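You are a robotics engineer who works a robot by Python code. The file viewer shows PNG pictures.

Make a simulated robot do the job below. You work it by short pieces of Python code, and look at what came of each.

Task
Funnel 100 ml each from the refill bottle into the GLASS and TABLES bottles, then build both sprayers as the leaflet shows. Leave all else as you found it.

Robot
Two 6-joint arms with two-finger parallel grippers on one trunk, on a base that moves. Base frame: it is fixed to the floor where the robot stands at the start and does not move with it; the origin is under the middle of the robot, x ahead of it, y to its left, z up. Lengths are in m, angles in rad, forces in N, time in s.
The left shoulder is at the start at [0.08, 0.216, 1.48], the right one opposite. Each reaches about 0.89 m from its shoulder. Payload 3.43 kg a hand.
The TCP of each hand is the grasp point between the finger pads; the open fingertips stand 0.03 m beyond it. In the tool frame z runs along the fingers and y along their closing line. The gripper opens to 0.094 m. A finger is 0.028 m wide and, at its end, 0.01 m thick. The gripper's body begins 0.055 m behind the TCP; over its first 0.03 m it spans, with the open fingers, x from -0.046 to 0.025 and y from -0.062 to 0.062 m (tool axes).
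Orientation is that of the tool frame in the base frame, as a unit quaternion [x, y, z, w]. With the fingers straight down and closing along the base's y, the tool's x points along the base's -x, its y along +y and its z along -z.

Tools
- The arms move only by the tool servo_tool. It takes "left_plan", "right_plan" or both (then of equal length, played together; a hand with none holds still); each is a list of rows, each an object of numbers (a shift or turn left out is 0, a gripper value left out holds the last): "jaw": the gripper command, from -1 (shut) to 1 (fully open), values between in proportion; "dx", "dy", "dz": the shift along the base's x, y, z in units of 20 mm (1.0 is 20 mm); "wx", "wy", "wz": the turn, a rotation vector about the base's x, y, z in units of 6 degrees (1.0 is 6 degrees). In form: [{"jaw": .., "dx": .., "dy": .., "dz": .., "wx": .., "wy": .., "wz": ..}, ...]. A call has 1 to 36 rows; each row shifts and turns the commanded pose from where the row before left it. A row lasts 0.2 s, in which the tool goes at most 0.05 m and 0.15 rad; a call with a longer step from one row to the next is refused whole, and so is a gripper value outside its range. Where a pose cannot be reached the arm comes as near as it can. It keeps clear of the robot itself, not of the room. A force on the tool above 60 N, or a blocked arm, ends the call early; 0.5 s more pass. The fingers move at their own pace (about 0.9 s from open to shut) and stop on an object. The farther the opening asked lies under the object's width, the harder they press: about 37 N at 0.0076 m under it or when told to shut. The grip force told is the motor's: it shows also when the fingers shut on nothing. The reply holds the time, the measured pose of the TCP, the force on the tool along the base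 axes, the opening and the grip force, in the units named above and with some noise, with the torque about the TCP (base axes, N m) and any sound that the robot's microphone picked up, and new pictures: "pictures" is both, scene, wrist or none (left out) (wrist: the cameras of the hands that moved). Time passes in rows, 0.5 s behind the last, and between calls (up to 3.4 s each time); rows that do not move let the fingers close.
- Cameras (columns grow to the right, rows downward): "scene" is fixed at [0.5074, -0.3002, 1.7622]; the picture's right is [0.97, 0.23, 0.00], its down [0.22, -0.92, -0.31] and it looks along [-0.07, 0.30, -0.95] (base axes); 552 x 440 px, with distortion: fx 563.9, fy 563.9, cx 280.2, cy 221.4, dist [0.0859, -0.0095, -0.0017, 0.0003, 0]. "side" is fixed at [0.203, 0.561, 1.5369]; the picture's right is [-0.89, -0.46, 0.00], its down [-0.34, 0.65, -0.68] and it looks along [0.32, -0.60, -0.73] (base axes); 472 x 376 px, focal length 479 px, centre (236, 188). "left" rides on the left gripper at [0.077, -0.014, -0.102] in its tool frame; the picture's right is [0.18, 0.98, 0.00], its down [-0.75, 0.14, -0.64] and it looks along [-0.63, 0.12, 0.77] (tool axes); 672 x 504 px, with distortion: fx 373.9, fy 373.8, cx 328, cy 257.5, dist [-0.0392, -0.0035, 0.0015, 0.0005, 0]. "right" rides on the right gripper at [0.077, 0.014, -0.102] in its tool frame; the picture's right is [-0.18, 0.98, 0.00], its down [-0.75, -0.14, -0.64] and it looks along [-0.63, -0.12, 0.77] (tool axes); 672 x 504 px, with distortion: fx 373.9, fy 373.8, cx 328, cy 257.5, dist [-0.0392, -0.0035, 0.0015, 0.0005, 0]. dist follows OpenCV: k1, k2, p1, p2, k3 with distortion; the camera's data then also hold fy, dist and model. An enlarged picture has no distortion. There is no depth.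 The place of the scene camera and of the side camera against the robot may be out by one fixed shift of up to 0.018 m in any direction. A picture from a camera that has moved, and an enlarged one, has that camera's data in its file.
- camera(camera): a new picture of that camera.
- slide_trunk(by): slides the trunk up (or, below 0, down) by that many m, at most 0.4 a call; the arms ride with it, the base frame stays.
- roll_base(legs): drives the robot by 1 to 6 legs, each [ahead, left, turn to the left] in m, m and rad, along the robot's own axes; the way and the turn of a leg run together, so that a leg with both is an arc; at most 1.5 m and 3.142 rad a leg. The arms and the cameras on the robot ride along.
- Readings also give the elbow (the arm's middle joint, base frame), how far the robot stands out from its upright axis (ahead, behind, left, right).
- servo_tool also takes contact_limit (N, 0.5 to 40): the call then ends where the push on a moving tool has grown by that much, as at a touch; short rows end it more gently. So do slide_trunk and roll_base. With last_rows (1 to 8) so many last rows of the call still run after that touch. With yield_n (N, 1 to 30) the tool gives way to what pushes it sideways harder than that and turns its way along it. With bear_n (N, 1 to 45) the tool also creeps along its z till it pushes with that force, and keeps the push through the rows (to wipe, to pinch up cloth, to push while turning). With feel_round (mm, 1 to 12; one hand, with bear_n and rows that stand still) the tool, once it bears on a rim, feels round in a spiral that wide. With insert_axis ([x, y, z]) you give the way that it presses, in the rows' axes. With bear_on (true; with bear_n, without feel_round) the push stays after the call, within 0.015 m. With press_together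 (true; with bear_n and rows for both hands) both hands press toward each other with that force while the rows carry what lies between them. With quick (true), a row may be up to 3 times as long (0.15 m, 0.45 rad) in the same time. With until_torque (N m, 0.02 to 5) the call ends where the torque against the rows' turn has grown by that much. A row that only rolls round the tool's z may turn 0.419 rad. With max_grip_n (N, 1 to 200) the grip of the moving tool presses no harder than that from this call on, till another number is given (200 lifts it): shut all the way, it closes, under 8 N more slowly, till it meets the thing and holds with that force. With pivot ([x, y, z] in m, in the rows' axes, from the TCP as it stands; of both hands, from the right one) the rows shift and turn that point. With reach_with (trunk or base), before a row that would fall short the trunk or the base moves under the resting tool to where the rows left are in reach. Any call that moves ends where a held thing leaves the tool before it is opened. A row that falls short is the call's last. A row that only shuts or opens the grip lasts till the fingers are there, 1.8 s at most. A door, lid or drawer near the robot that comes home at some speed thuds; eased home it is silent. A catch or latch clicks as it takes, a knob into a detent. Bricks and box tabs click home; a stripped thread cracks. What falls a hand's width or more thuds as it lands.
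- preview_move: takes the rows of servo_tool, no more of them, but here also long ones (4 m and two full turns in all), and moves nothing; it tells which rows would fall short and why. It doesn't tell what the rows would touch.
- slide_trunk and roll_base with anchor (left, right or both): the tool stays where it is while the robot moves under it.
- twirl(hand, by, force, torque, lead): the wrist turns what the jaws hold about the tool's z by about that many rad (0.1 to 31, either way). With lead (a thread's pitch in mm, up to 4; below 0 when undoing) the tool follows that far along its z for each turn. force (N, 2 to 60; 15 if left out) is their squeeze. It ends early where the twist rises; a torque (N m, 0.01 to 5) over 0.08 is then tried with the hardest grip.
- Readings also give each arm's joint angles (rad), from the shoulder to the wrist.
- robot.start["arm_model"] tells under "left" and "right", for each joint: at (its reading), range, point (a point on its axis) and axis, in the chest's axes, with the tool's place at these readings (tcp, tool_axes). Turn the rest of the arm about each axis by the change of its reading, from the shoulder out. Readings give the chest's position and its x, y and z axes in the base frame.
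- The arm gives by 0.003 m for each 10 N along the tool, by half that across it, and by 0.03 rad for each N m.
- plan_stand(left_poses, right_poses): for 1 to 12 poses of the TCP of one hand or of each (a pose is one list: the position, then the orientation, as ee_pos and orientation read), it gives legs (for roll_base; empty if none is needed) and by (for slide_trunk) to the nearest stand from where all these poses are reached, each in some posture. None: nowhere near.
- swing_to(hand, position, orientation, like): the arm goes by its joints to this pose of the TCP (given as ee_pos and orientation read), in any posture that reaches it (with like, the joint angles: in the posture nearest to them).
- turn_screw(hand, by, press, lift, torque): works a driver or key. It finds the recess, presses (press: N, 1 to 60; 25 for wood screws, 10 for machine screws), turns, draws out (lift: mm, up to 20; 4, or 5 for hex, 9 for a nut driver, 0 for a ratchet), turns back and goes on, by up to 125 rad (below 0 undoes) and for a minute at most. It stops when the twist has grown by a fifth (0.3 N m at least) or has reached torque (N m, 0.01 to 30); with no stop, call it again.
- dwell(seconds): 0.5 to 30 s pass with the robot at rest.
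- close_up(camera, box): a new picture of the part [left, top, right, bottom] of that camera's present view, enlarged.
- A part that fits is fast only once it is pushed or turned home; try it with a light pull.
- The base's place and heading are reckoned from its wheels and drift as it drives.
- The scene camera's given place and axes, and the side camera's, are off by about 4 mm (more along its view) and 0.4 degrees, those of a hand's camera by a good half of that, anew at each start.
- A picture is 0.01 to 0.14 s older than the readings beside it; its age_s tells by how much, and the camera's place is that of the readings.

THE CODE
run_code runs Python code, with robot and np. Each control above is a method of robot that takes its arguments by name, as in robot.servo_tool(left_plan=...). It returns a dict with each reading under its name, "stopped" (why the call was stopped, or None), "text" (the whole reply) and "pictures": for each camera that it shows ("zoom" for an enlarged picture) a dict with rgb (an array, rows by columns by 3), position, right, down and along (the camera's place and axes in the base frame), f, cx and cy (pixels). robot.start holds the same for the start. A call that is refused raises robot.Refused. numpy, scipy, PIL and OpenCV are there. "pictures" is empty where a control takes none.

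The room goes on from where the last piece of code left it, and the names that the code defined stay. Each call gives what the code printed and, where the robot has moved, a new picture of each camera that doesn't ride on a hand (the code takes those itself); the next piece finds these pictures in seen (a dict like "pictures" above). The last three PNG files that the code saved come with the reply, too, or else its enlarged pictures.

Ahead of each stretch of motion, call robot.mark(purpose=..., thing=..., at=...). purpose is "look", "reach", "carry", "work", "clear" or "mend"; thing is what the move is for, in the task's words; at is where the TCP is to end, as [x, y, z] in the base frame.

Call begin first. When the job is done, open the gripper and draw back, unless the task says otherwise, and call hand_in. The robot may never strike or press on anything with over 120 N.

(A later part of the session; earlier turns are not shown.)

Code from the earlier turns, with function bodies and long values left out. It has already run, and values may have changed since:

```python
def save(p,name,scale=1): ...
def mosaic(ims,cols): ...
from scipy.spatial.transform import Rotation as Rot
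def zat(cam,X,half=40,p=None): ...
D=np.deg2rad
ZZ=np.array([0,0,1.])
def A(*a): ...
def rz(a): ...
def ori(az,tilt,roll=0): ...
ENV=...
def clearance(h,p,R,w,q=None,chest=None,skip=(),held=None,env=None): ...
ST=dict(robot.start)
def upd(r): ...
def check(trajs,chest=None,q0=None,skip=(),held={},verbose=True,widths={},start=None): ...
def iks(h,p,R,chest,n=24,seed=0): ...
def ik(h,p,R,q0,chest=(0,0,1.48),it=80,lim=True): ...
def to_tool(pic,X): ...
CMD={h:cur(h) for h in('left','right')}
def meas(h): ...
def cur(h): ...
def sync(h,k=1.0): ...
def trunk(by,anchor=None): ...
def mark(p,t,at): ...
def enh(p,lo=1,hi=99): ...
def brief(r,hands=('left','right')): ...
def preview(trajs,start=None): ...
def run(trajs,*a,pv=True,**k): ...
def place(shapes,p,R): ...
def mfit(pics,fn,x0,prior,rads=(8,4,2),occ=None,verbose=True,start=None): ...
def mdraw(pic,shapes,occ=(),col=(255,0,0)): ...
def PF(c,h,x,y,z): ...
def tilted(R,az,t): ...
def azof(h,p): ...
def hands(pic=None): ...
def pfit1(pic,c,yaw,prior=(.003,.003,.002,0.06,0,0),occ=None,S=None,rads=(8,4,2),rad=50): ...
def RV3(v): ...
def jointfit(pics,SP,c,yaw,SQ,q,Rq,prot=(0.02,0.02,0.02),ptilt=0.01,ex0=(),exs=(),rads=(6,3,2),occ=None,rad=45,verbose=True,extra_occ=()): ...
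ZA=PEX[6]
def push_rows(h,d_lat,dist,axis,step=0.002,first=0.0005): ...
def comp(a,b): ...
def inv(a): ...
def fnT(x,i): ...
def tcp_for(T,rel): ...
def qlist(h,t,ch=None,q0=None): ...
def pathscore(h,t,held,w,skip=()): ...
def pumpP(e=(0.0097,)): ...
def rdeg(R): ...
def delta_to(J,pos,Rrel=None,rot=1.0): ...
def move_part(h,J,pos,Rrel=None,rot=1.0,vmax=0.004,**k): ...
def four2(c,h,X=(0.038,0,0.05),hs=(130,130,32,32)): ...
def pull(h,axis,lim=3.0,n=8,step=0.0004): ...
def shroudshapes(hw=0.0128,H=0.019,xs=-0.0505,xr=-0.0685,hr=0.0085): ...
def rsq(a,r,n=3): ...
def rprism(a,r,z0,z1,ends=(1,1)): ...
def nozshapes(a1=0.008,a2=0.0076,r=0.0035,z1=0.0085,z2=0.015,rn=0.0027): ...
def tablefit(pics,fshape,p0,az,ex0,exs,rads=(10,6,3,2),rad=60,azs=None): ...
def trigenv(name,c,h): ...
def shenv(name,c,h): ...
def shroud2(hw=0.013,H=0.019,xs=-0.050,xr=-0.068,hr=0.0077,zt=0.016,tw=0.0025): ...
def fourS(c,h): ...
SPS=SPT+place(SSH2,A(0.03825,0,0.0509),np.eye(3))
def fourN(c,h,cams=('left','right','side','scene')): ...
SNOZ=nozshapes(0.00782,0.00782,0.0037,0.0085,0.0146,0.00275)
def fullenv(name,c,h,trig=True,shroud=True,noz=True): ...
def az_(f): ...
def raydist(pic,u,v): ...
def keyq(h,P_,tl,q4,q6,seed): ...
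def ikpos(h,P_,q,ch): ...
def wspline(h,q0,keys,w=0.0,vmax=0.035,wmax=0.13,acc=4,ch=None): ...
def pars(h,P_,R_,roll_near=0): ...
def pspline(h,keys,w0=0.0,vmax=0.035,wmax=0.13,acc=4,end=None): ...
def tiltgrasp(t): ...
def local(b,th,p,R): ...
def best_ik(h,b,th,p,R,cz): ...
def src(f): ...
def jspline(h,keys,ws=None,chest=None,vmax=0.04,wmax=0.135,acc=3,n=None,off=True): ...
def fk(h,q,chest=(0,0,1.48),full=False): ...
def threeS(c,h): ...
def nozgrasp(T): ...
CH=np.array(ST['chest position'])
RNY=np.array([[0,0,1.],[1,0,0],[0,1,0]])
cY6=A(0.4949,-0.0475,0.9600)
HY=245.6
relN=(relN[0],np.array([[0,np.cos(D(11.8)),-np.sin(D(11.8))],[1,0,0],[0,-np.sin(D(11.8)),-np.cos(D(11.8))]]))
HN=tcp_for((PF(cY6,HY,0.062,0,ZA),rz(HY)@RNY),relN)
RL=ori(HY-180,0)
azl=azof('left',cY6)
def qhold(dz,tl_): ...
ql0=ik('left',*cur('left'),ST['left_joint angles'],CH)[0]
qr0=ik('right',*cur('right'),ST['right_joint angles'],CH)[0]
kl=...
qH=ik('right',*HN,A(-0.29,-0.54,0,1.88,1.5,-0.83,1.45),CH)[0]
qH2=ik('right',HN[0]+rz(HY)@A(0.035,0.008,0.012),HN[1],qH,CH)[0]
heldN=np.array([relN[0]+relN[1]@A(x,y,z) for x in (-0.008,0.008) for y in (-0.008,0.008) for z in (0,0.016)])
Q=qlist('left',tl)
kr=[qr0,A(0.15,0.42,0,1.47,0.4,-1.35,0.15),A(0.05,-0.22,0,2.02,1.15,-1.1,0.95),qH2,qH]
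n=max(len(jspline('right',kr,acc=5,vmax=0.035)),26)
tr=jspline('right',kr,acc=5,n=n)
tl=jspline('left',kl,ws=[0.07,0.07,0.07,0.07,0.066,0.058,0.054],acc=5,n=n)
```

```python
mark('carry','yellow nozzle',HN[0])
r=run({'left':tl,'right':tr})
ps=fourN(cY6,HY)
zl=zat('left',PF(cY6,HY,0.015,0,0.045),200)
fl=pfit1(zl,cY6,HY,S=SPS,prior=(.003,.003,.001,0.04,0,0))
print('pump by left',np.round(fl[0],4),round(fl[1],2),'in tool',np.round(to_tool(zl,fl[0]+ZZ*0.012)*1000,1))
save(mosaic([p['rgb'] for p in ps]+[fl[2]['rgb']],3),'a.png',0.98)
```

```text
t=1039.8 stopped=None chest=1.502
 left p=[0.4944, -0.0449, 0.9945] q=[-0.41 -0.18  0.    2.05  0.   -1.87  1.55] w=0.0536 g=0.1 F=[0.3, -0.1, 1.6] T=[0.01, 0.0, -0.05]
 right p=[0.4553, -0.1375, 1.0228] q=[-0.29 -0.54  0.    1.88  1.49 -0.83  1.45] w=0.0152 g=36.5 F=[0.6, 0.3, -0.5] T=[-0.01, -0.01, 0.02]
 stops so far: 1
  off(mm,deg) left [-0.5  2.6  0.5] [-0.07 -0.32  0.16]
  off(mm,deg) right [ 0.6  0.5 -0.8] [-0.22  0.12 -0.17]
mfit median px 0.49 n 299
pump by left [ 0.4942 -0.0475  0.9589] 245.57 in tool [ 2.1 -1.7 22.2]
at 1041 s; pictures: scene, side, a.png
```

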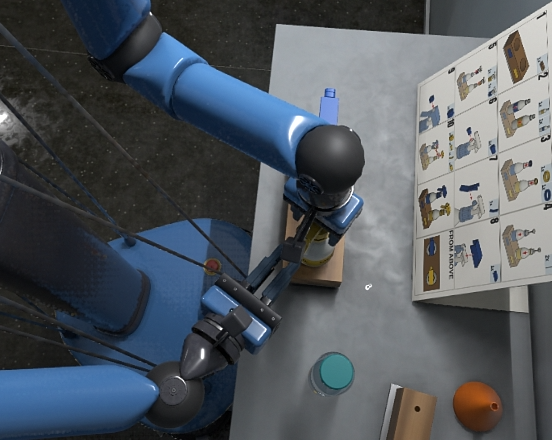

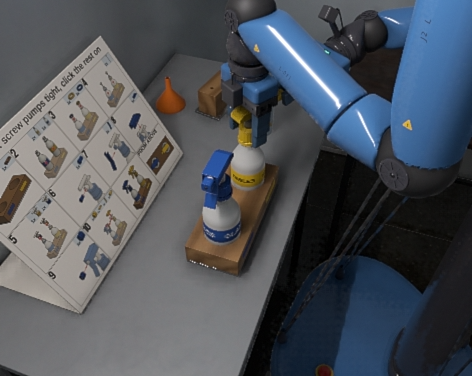

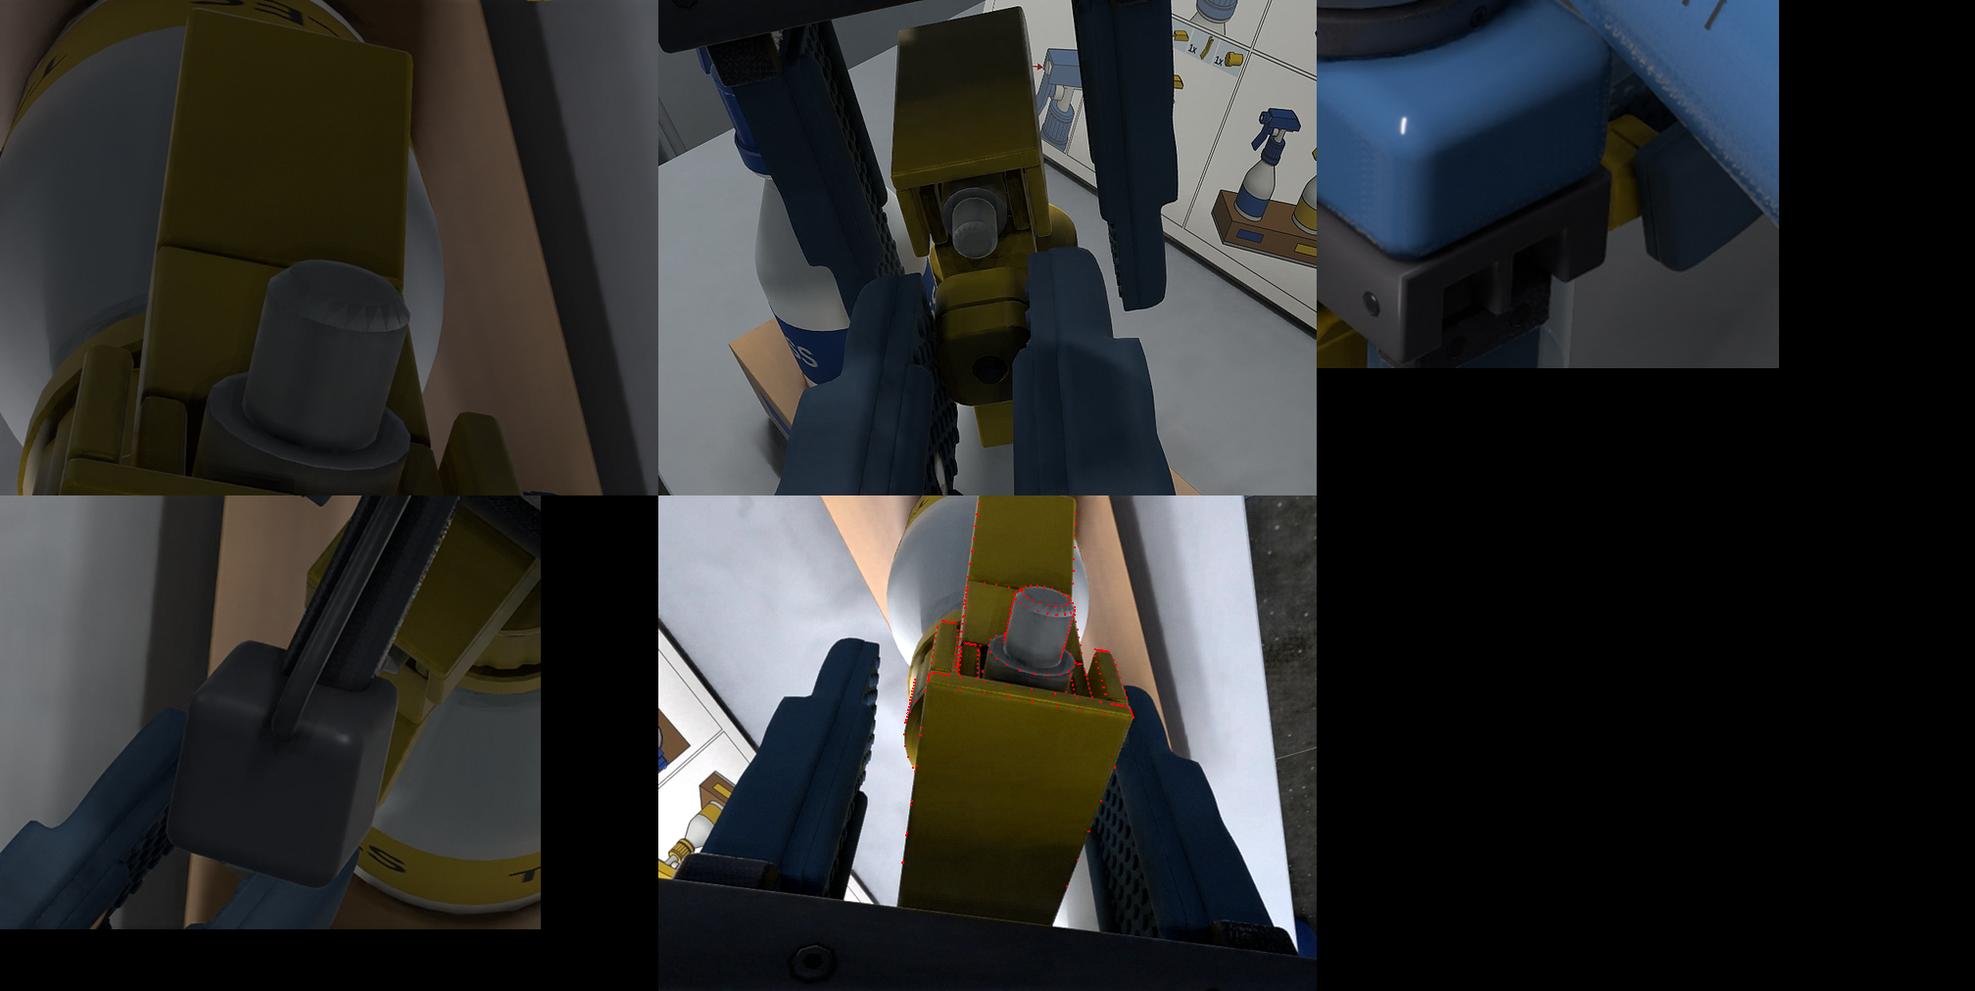

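```python
p,R=cur('left'); d=R@A(0.0021,-0.0013,0); d[2]=-0.0008
mark('reach','TABLES pump cap',meas('left')[0]+d)
r=run({'left':[(p+d*0.6,R,0.05),(p+d,R,0.046),(p+d,R,0.0)]},free=False,max_grip_n=200)
def twoN(c,h,x=0.05):
    return [zat('left',PF(c,h,x-0.004,0,0.0595),140),zat('right',PF(c,h,x,0,0.0595),120),zat('side',PF(c,h,x+0.005,0,0.0595),25),zat('scene',PF(c,h,x,0,0.0595),30)]
ps=twoN(fl[0],HY,0.055)
Tq=comp(meas('right'),relN)
J=jointfit(ps[:2],SPS,fl[0],HY,SNOZ,Tq[0],Tq[1],prot=(0.01,0.01,0.01),rad=50)
print(np.round(np.rad2deg(Rot.from_matrix(J['Rrel']@RNY.T).as_rotvec()),2))
save(mosaic(J['views'],2),'a.png',1.45)
```

```text
t=1043.2 stopped=None chest=1.502
 left p=[0.4936, -0.0472, 0.9942] q=[-0.41 -0.17  0.    2.04  0.   -1.87  1.56] w=0.0346 g=36.7 F=[-0.3, 0.0, 3.7] T=[0.03, 0.04, -0.01]
 stops so far: 1
  off(mm,deg) left [-1.5  2.   0.8] [-0.2   0.23  0.11]
first rel [-0.9 -2.2 -1.1] [np.float64(0.5), np.float64(0.5)] pic shifts [[0.4, 0.3, 0.1], [0.2, 1.4, 2.0]]
mfit median px 0.63 n 706
pump [ 0.4949 -0.0468  0.9603] 245.25 up [-0.0048 -0.0009  1.    ] | part in pump frame mm [63.71  1.03 58.57] extras []
[-0.   -0.47  0.62]
at 1044 s; pictures: scene, side, a.png
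```

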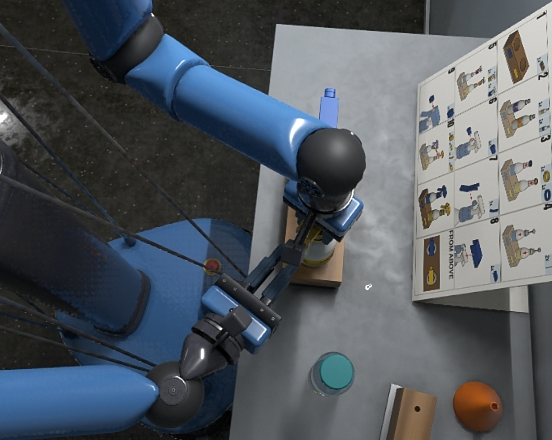

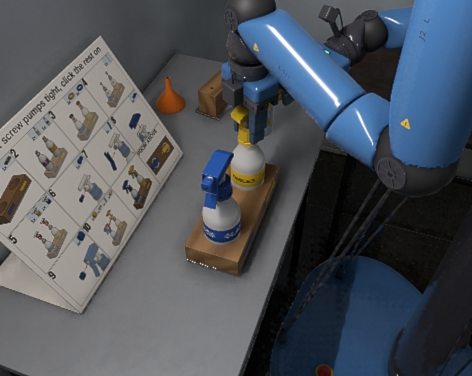

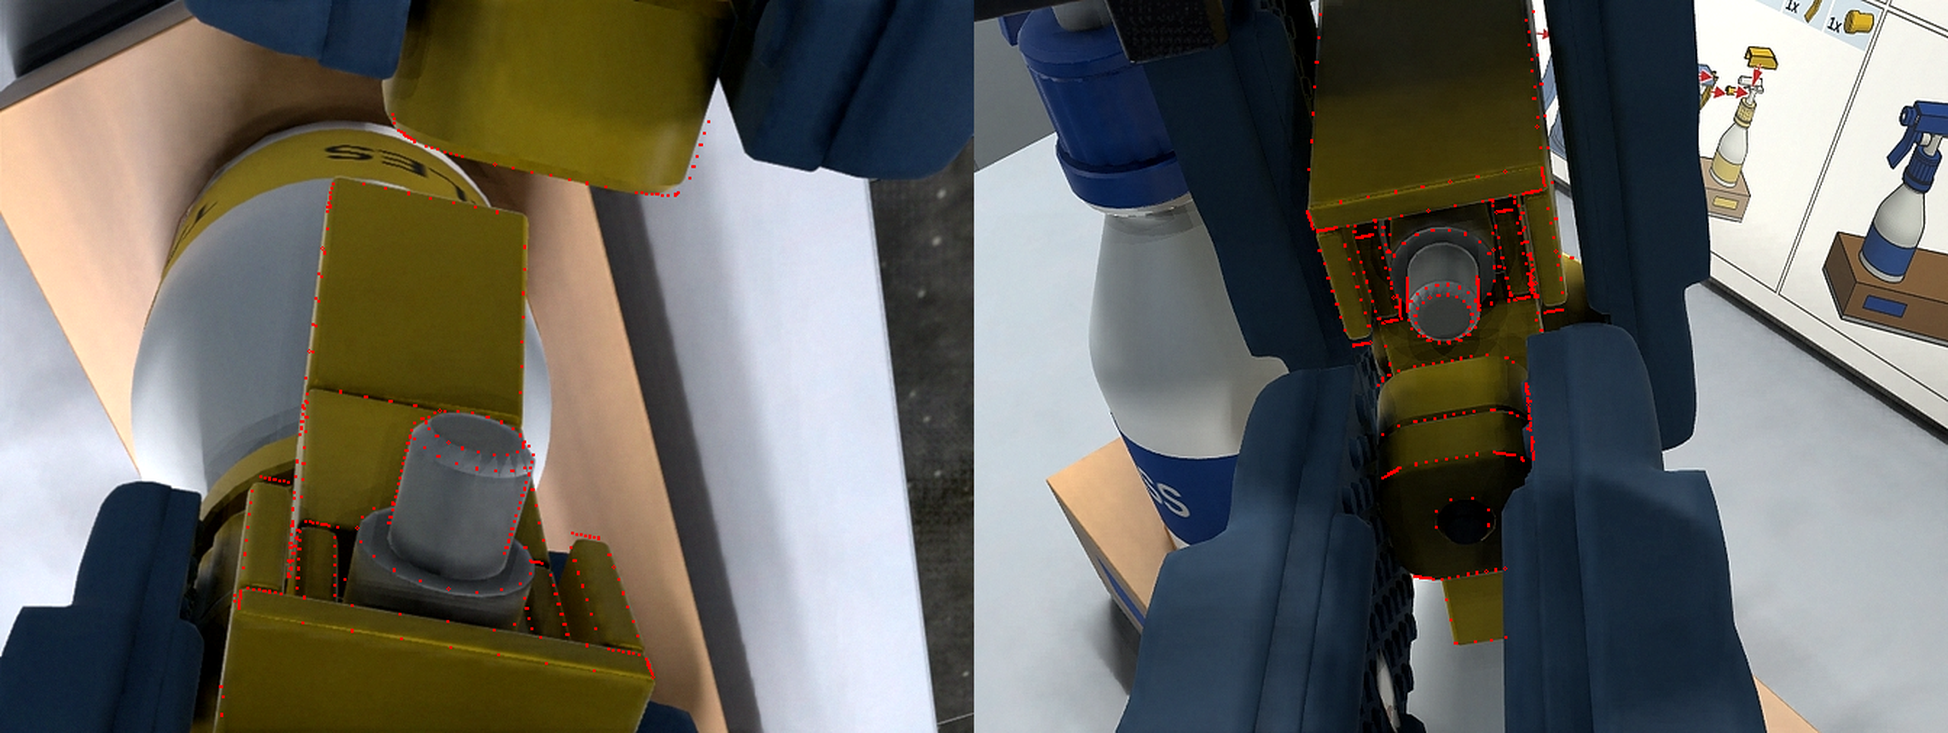

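```python
mark('carry','yellow nozzle',meas('right')[0]-rz(HY)@A(0.0127,0,0))
tq,Rq=move_part('right',J,A(0.0512,0,ZA),RNY,vmax=0.005,contact_limit=4)
ps=twoN(J['c'],J['yaw'],0.053)
J=jointfit(ps[:2],SPS,J['c'],J['yaw'],SNOZ,tq,Rq,prot=(0.01,0.01,0.01),rad=35)
print(np.round(np.rad2deg(Rot.from_matrix(J['Rrel']@RNY.T).as_rotvec()),2))
save(mosaic(J['views'],2),'a.png',1.45); save(mosaic([enh(p)['rgb'] for p in ps[2:]],2),'b.png',1.3)
```

```text
t=1045.6 stopped=None chest=1.502
 right p=[0.4579, -0.1277, 1.0247] q=[-0.35 -0.52  0.    1.88  1.5  -0.76  1.46] w=0.0152 g=36.8 F=[0.4, 0.0, 0.4] T=[-0.01, 0.01, -0.02]
 stops so far: 1
  off(mm,deg) right [-0.9 -1.8  0.7] [-0.46 -0.23  0.32]
first rel [-0.4 -1.7  1.3] [np.float64(0.51), np.float64(0.51)] pic shifts [[0.0, -0.9, -0.4], [0.3, 0.3, 0.5]]
mfit median px 0.52 n 637
pump [ 0.4953 -0.0471  0.9611] 244.96 up [-0.003  -0.0071  1.    ] | part in pump frame mm [52.8   0.08 60.53] extras []
[0.4  0.26 0.38]
at 1047 s; pictures: scene, side, a.png, b.png
```

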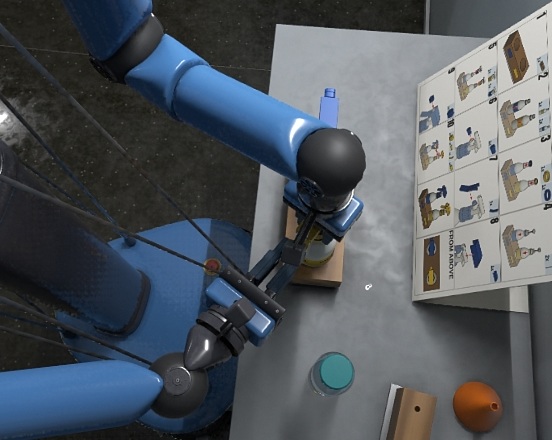

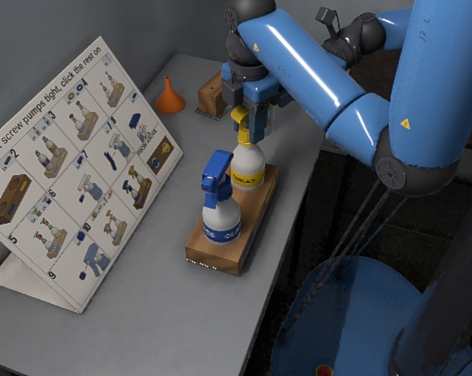

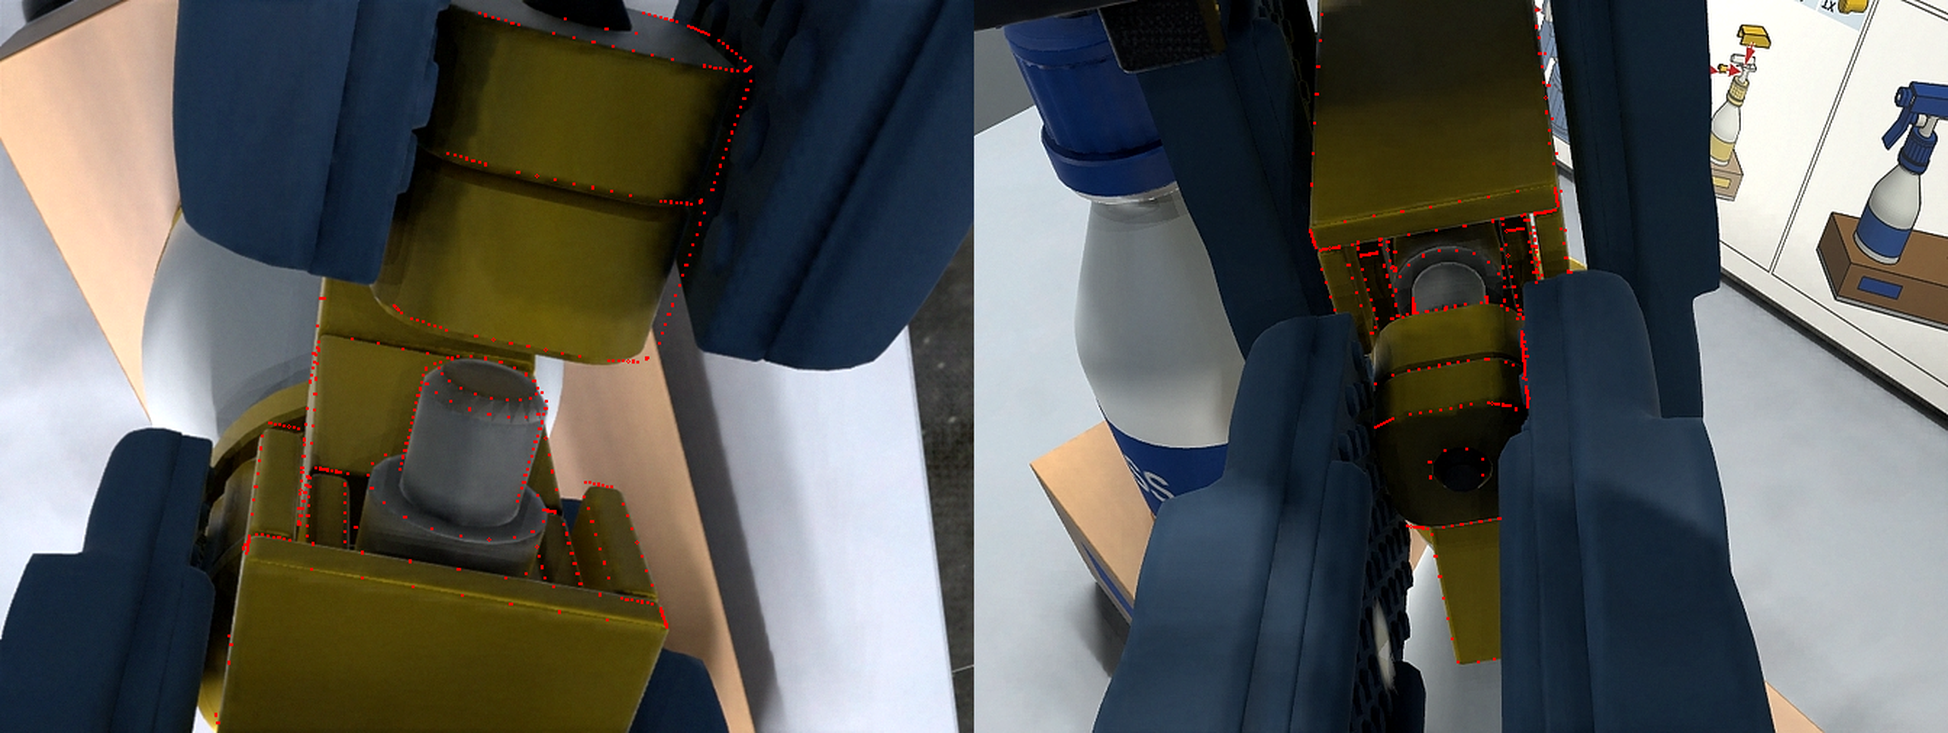

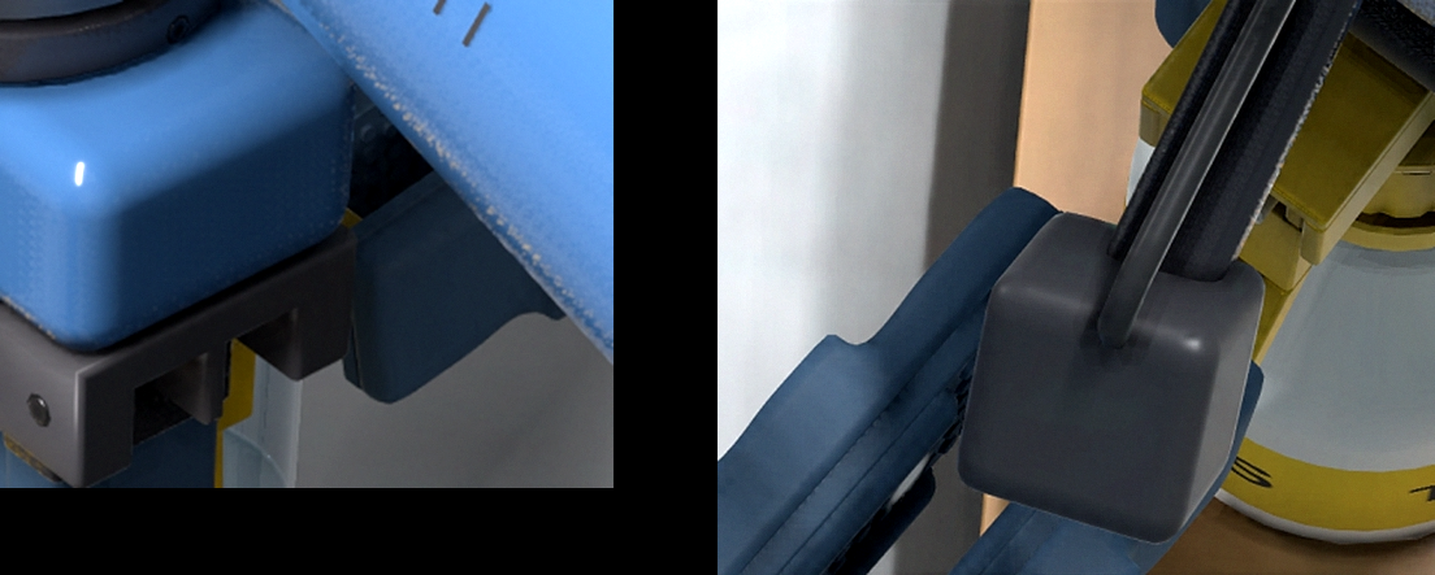

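```python
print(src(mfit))
def refit(pics,J,dq,SP=SPS,SQ=SNOZ,rads=(4,3,2),prot=0.008):
    n=len(pics); occ=[hands(p) for p in pics]; x1=J['x']
    def poses(x,i=None):
        s=x[12+3*i:15+3*i] if i is not None else 0
        return J['c']+x[:3]+s,RV3(x[3:6])@J['Rc'],J['q']+x[:3]+x[6:9]+s,RV3(x[9:12])@J['Rq']
    def fn(x,i):
        a,Ra,b,Rb=poses(x,i); return place(SP,a,Ra)+place(SQ,b,Rb)
    st=np.zeros(12+3*n); st[12:]=x1[12:12+3*n]; st[6:9]=J['Rc']@np.array(dq)
    x=mfit(pics,fn,np.zeros_like(st),[.003]*3+[.01,.01,.02]+[.005]*3+[prot]*3+[.0012]*(3*n),rads=rads,occ=occ,start=st,verbose=True)
    a,Ra,b,Rb=poses(x); o=dict(c=a,Rc=Ra,yaw=np.rad2deg(np.arctan2(Ra[1,0],Ra[0,0]))%360,q=b,Rq=Rb,rel=Ra.T@(b-a),Rrel=Ra.T@Rb,x=x,views=[mdraw(enh(p),fn(x,i),occ[i])['rgb'] for i,p in enumerate(pics)])
    print(dq,'->',np.round(o['rel']*1000,2),round(o['yaw'],2),np.round(np.rad2deg(Rot.from_matrix(o['Rrel']@RNY.T).as_rotvec()),2)); return o
Js=[refit(ps[:2],J,d) for d in ((0,0.0008,0),(0,0.0012,0),(0,0.0008,-0.0005),(0,0.0004,0))]
save(mosaic(Js[0]['views'],2),'a.png',1.45)
```

```text
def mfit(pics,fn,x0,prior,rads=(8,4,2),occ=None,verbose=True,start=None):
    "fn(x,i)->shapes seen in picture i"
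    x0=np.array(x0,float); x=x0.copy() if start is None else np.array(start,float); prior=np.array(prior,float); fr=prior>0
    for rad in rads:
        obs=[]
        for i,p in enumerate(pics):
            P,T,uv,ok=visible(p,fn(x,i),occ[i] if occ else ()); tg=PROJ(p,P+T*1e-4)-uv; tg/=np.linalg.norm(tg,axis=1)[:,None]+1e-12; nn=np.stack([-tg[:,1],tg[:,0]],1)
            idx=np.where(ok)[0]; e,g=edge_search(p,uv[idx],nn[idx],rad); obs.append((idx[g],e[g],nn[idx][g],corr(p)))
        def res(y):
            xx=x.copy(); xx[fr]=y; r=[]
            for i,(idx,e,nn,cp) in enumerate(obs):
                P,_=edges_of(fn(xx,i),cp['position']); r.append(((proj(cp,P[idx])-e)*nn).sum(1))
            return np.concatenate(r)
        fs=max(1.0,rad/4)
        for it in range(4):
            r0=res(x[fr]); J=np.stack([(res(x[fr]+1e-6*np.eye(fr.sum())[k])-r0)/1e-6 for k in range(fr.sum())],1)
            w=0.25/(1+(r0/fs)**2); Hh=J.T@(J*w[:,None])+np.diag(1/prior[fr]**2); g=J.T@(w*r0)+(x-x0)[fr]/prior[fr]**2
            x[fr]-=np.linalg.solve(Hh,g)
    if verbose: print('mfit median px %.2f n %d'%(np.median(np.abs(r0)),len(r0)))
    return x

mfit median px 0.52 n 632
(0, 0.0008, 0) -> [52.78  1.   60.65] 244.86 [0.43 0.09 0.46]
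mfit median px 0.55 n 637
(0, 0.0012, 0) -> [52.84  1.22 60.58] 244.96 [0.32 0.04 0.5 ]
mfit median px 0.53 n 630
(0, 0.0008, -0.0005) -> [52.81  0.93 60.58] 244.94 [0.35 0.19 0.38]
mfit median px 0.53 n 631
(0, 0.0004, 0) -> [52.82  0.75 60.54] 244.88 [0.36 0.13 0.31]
at 1047 s; pictures: a.png
```

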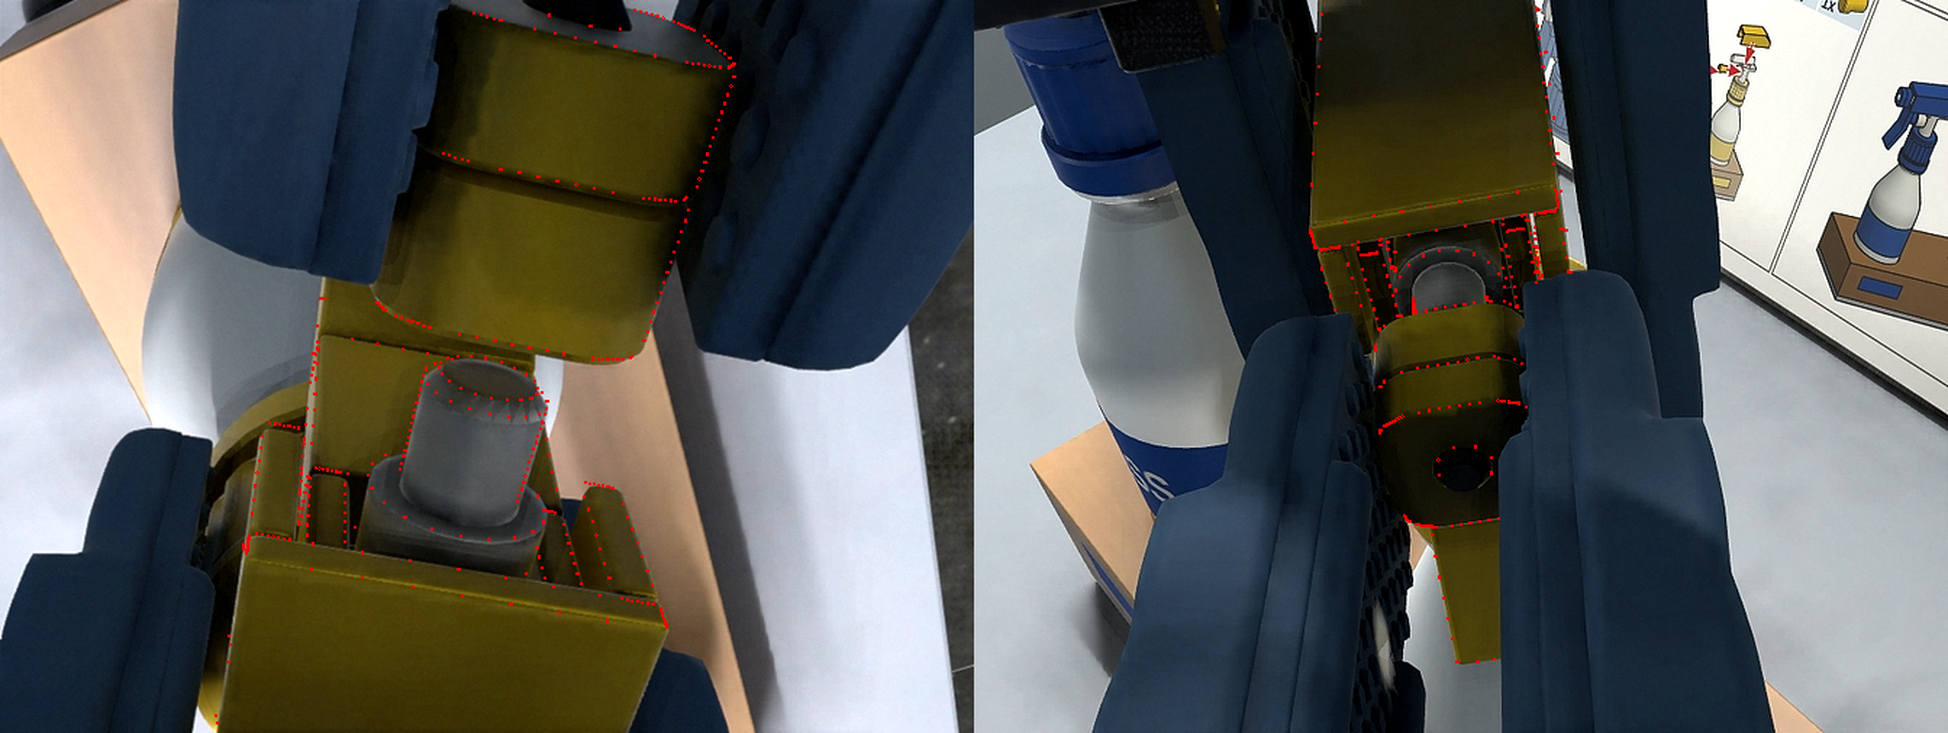

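```python
J=Js[0]
tq,Rq=move_part('right',J,A(0.0498,0,ZA),RNY,vmax=0.0012,contact_limit=4)
ps=twoN(J['c'],J['yaw'],0.052)
J0=jointfit(ps[:2],SPS,J['c'],J['yaw'],SNOZ,tq,Rq,prot=(0.01,0.01,0.01),rad=30)
Js=[refit(ps[:2],J0,d) for d in ((0,0,0),(0,0.0007,0),(0,-0.0007,0))]
save(mosaic(Js[0]['views']+Js[1]['views'],2),'a.png',1.3)
```

```text
t=1051.8 stopped=None chest=1.502
 right p=[0.4588, -0.1236, 1.0242] q=[-0.39 -0.52  0.    1.87  1.52 -0.72  1.47] w=0.0152 g=36.7 F=[0.8, -1.0, 2.2] T=[0.09, -0.04, -0.03]
 stops so far: 1
  off(mm,deg) right [-0.2 -0.9  1.4] [-0.13 -0.23  0.13]
first rel [0.8 1.4 1.3] [np.float64(0.07), np.float64(0.07)] pic shifts [[-0.3, -0.8, -0.5], [-0.4, -0.0, -0.2]]
mfit median px 0.60 n 550
pump [ 0.4951 -0.0473  0.9624] 245.23 up [-0.0089 -0.0184  0.9998] | part in pump frame mm [48.35  0.24 60.42] extras []
mfit median px 0.52 n 559
(0, 0, 0) -> [48.03  0.23 60.12] 245.28 [ 0.29 -1.08 -1.09]
mfit median px 0.54 n 580
(0, 0.0007, 0) -> [48.02  0.69 60.02] 245.31 [ 0.   -1.14 -0.85]
mfit median px 0.54 n 553
(0, -0.0007, 0) -> [47.98 -0.56 60.21] 245.27 [ 0.46 -1.04 -0.47]
at 1053 s; pictures: scene, side, a.png
```

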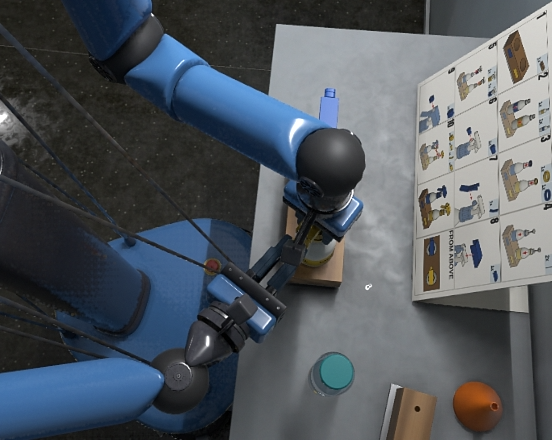

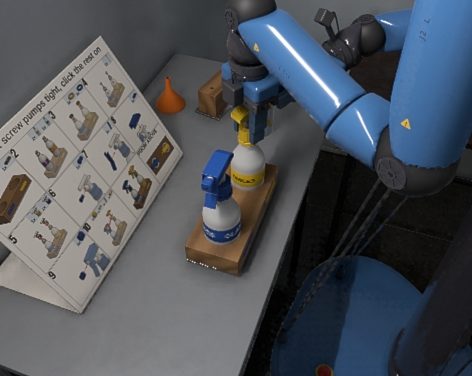

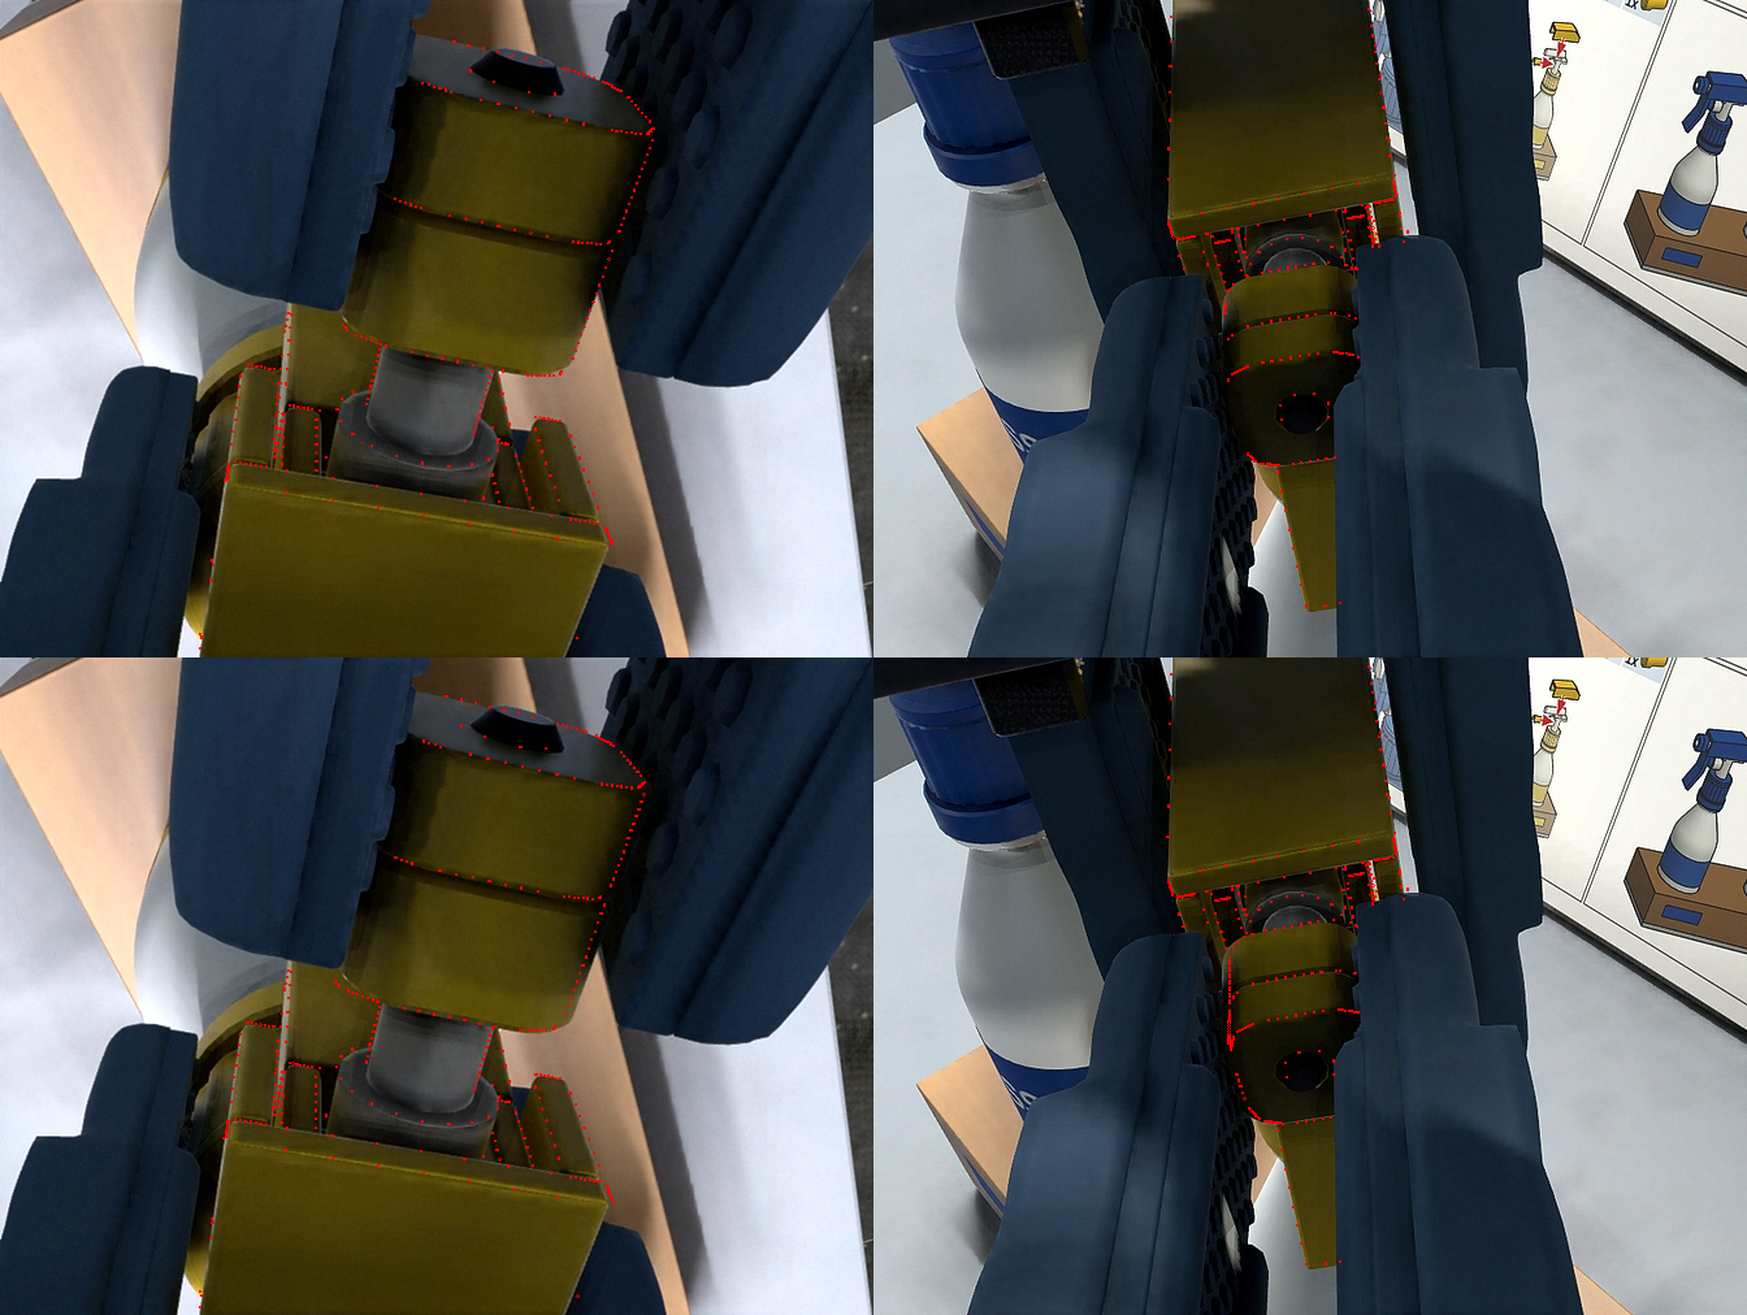

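```python
r=upd(robot.dwell(seconds=1.0)); brief(r)
for h in ('left','right'): print(h,np.round(rz(-HY)@np.array(r[h+'_mean force']),2) if h+'_mean force' in r else None, np.round(rz(-HY)@np.array(r[h+'_wrist_torque']),3))
```

```text
t=1057.4 stopped=None chest=1.502
 left p=[0.4934, -0.0473, 0.9942] q=[-0.41 -0.17  0.    2.04  0.   -1.87  1.56] w=0.0346 g=37.0 F=[-0.2, 1.0, 3.5] mean=[-0.51, 0.64, 3.07] T=[-0.01, 0.0, -0.06]
 right p=[0.4587, -0.1236, 1.0242] q=[-0.39 -0.52  0.    1.87  1.52 -0.72  1.47] w=0.0152 g=37.0 F=[0.6, -0.9, 3.4] mean=[0.63, -0.76, 2.75] T=[0.12, 0.0, -0.02]
 stops so far: 1
left [-0.37 -0.73  3.07] [ 0.004 -0.009 -0.06 ]
right [0.43 0.89 2.75] [-0.05   0.109 -0.02 ]
at 1058 s; pictures: scene, side
```

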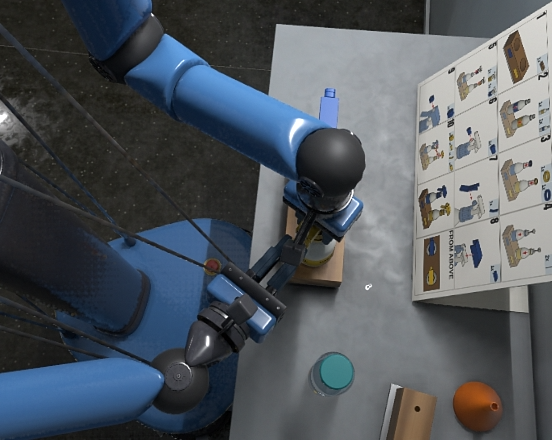

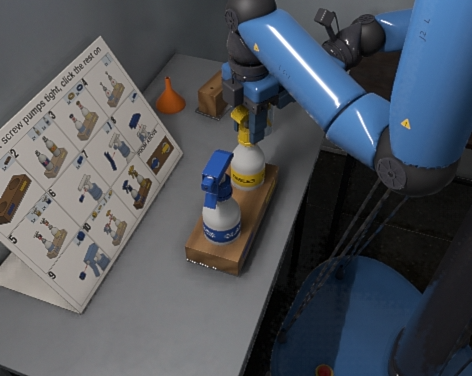

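```python
J=Js[0]; HY=245.2; ax=-rz(HY)@A(1,0,0)
dl=rz(HY)@A(0,0.00025,0.0005)
tr=push_rows('right',dl,0.0154,ax,step=0.0013,first=0.0004)
pL,RL_=cur('left'); n=len(tr)
tl=[(pL-ax*0.0026*max(0,(i-5)/(n-6)),RL_,0.0) for i in range(n)]
pL0=meas('left')[0].copy()
mark('work','yellow nozzle',meas('right')[0]+ax*0.008)
r=run({'right':tr,'left':tl},contact_limit=19,free=False)
for h in ('left','right'): print(h,np.round(rz(-HY)@np.array(r[h+'_force']),2), np.round(rz(-HY)@np.array(r[h+'_wrist_torque']),3))
ps=twoN(J['c'],J['yaw'],0.046)
J0=jointfit(ps[:2],SPS,A(0.4949,-0.047,0.9603),HY,SNOZ,PF(A(0.4949,-0.047,0.9603),HY,0.040,0,ZA),rz(HY)@RNY,prot=(0.01,0.01,0.01),rad=45,ptilt=0.03)
save(mosaic(J0['views'],2),'a.png',1.45)
```

```text
t=1060.7 stopped=None chest=1.502
 right p=[0.4624, -0.1144, 1.0242] q=[-0.43 -0.5   0.    1.86  1.51 -0.68  1.48] w=0.0152 g=36.6 F=[-4.5, -14.1, 5.3] T=[0.09, -0.05, -0.01]
 left p=[0.4936, -0.0469, 0.9942] q=[-0.42 -0.17  0.    2.04 -0.   -1.87  1.56] w=0.0346 g=37.3 F=[4.4, 13.0, 4.1] T=[-0.07, 0.01, -0.12]
 heard: snap
 stops so far: 1
  off(mm,deg) right [-3.3 -5.6  0.9] [-0.07 -0.19  0.05]
  off(mm,deg) left [-0.4  4.6  0.8] [0.12 0.16 0.11]
left [-13.65  -1.46   4.1 ] [ 0.02  -0.068 -0.12 ]
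right [14.69  1.83  5.3 ] [ 0.008  0.103 -0.01 ]
first rel [0.1 0.3 0.5] [np.float64(0.13), np.float64(0.14)] pic shifts [[-0.9, -0.0, -0.1], [-0.3, 0.8, 0.9]]
mfit median px 0.51 n 332
pump [ 0.4945 -0.0452  0.9608] 245.56 up [-0.0022 -0.017   0.9999] | part in pump frame mm [39.96 -0.13 60.29] extras []
at 1062 s; pictures: scene, side, a.png
```

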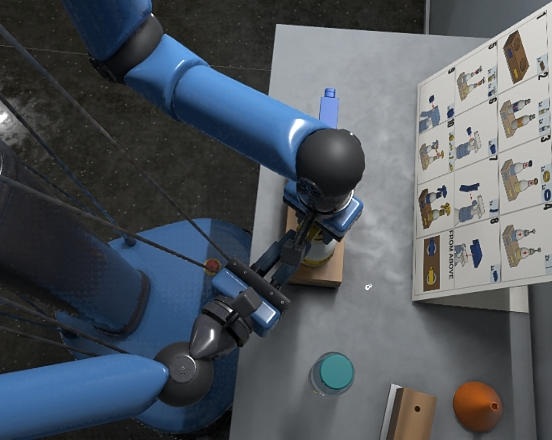

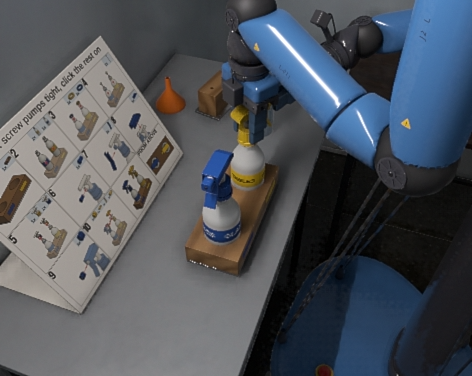

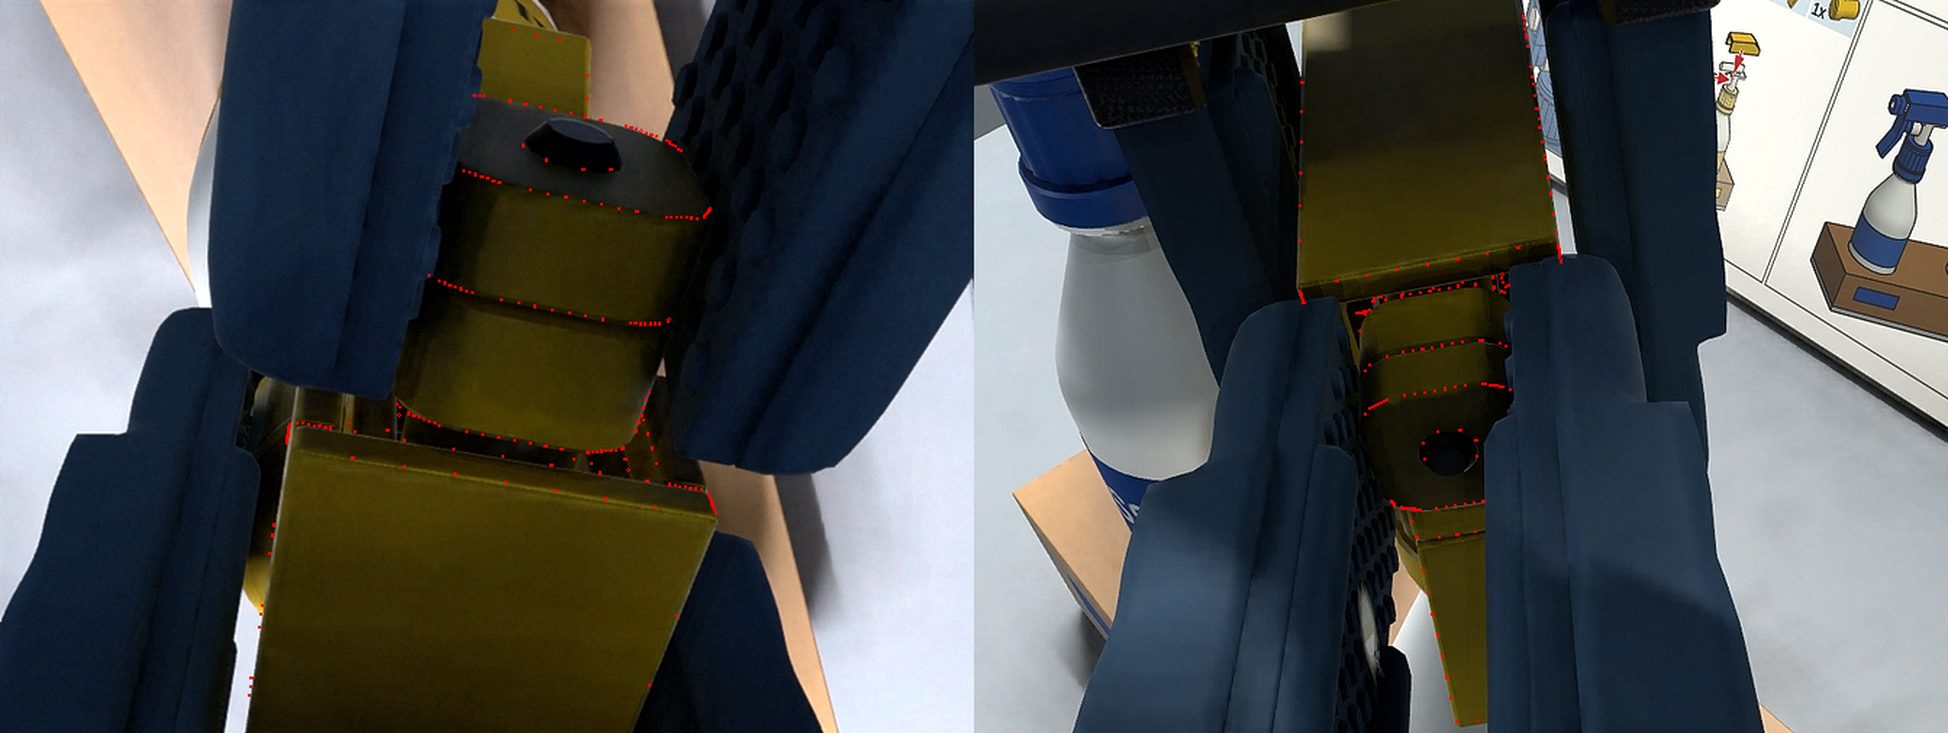

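```python
p,R=cur('right'); pl,Rl=cur('left'); e=rz(HY)@A(0,0.0002,0.0005)
ss=(0.25,0.6,0.9,1,1,1,1)
r=run({'right':[(p-ax*0.0047*s+e*s,R,0.0) for s in ss],'left':[(pl+ax*0.0026*s,Rl,0.0) for s in ss]},free=False)
for h in ('left','right'): print(h,np.round(rz(-HY)@np.array(r[h+'_mean force']),2))
```

```text
t=1066.9 stopped=None chest=1.502
 right p=[0.4626, -0.1144, 1.0242] q=[-0.42 -0.5   0.    1.86  1.51 -0.68  1.48] w=0.0152 g=36.9 F=[-0.5, -4.1, 3.3] mean=[-1.16, -4.67, 3.57] T=[0.05, -0.03, -0.04]
 left p=[0.4938, -0.047, 0.9942] q=[-0.42 -0.17  0.    2.04 -0.   -1.87  1.56] w=0.0344 g=36.5 F=[0.4, 4.1, 3.0] mean=[0.19, 4.04, 3.36] T=[0.17, -0.02, -0.06]
 stops so far: 1
  off(mm,deg) right [-1.3 -1.2  0.4] [ 0.05 -0.22  0.07]
  off(mm,deg) left [-1.3  2.2  0.8] [ 0.4  -0.07  0.02]
left [-3.75 -1.52  3.36]
right [4.73 0.91 3.57]
at 1067 s; pictures: scene, side
```

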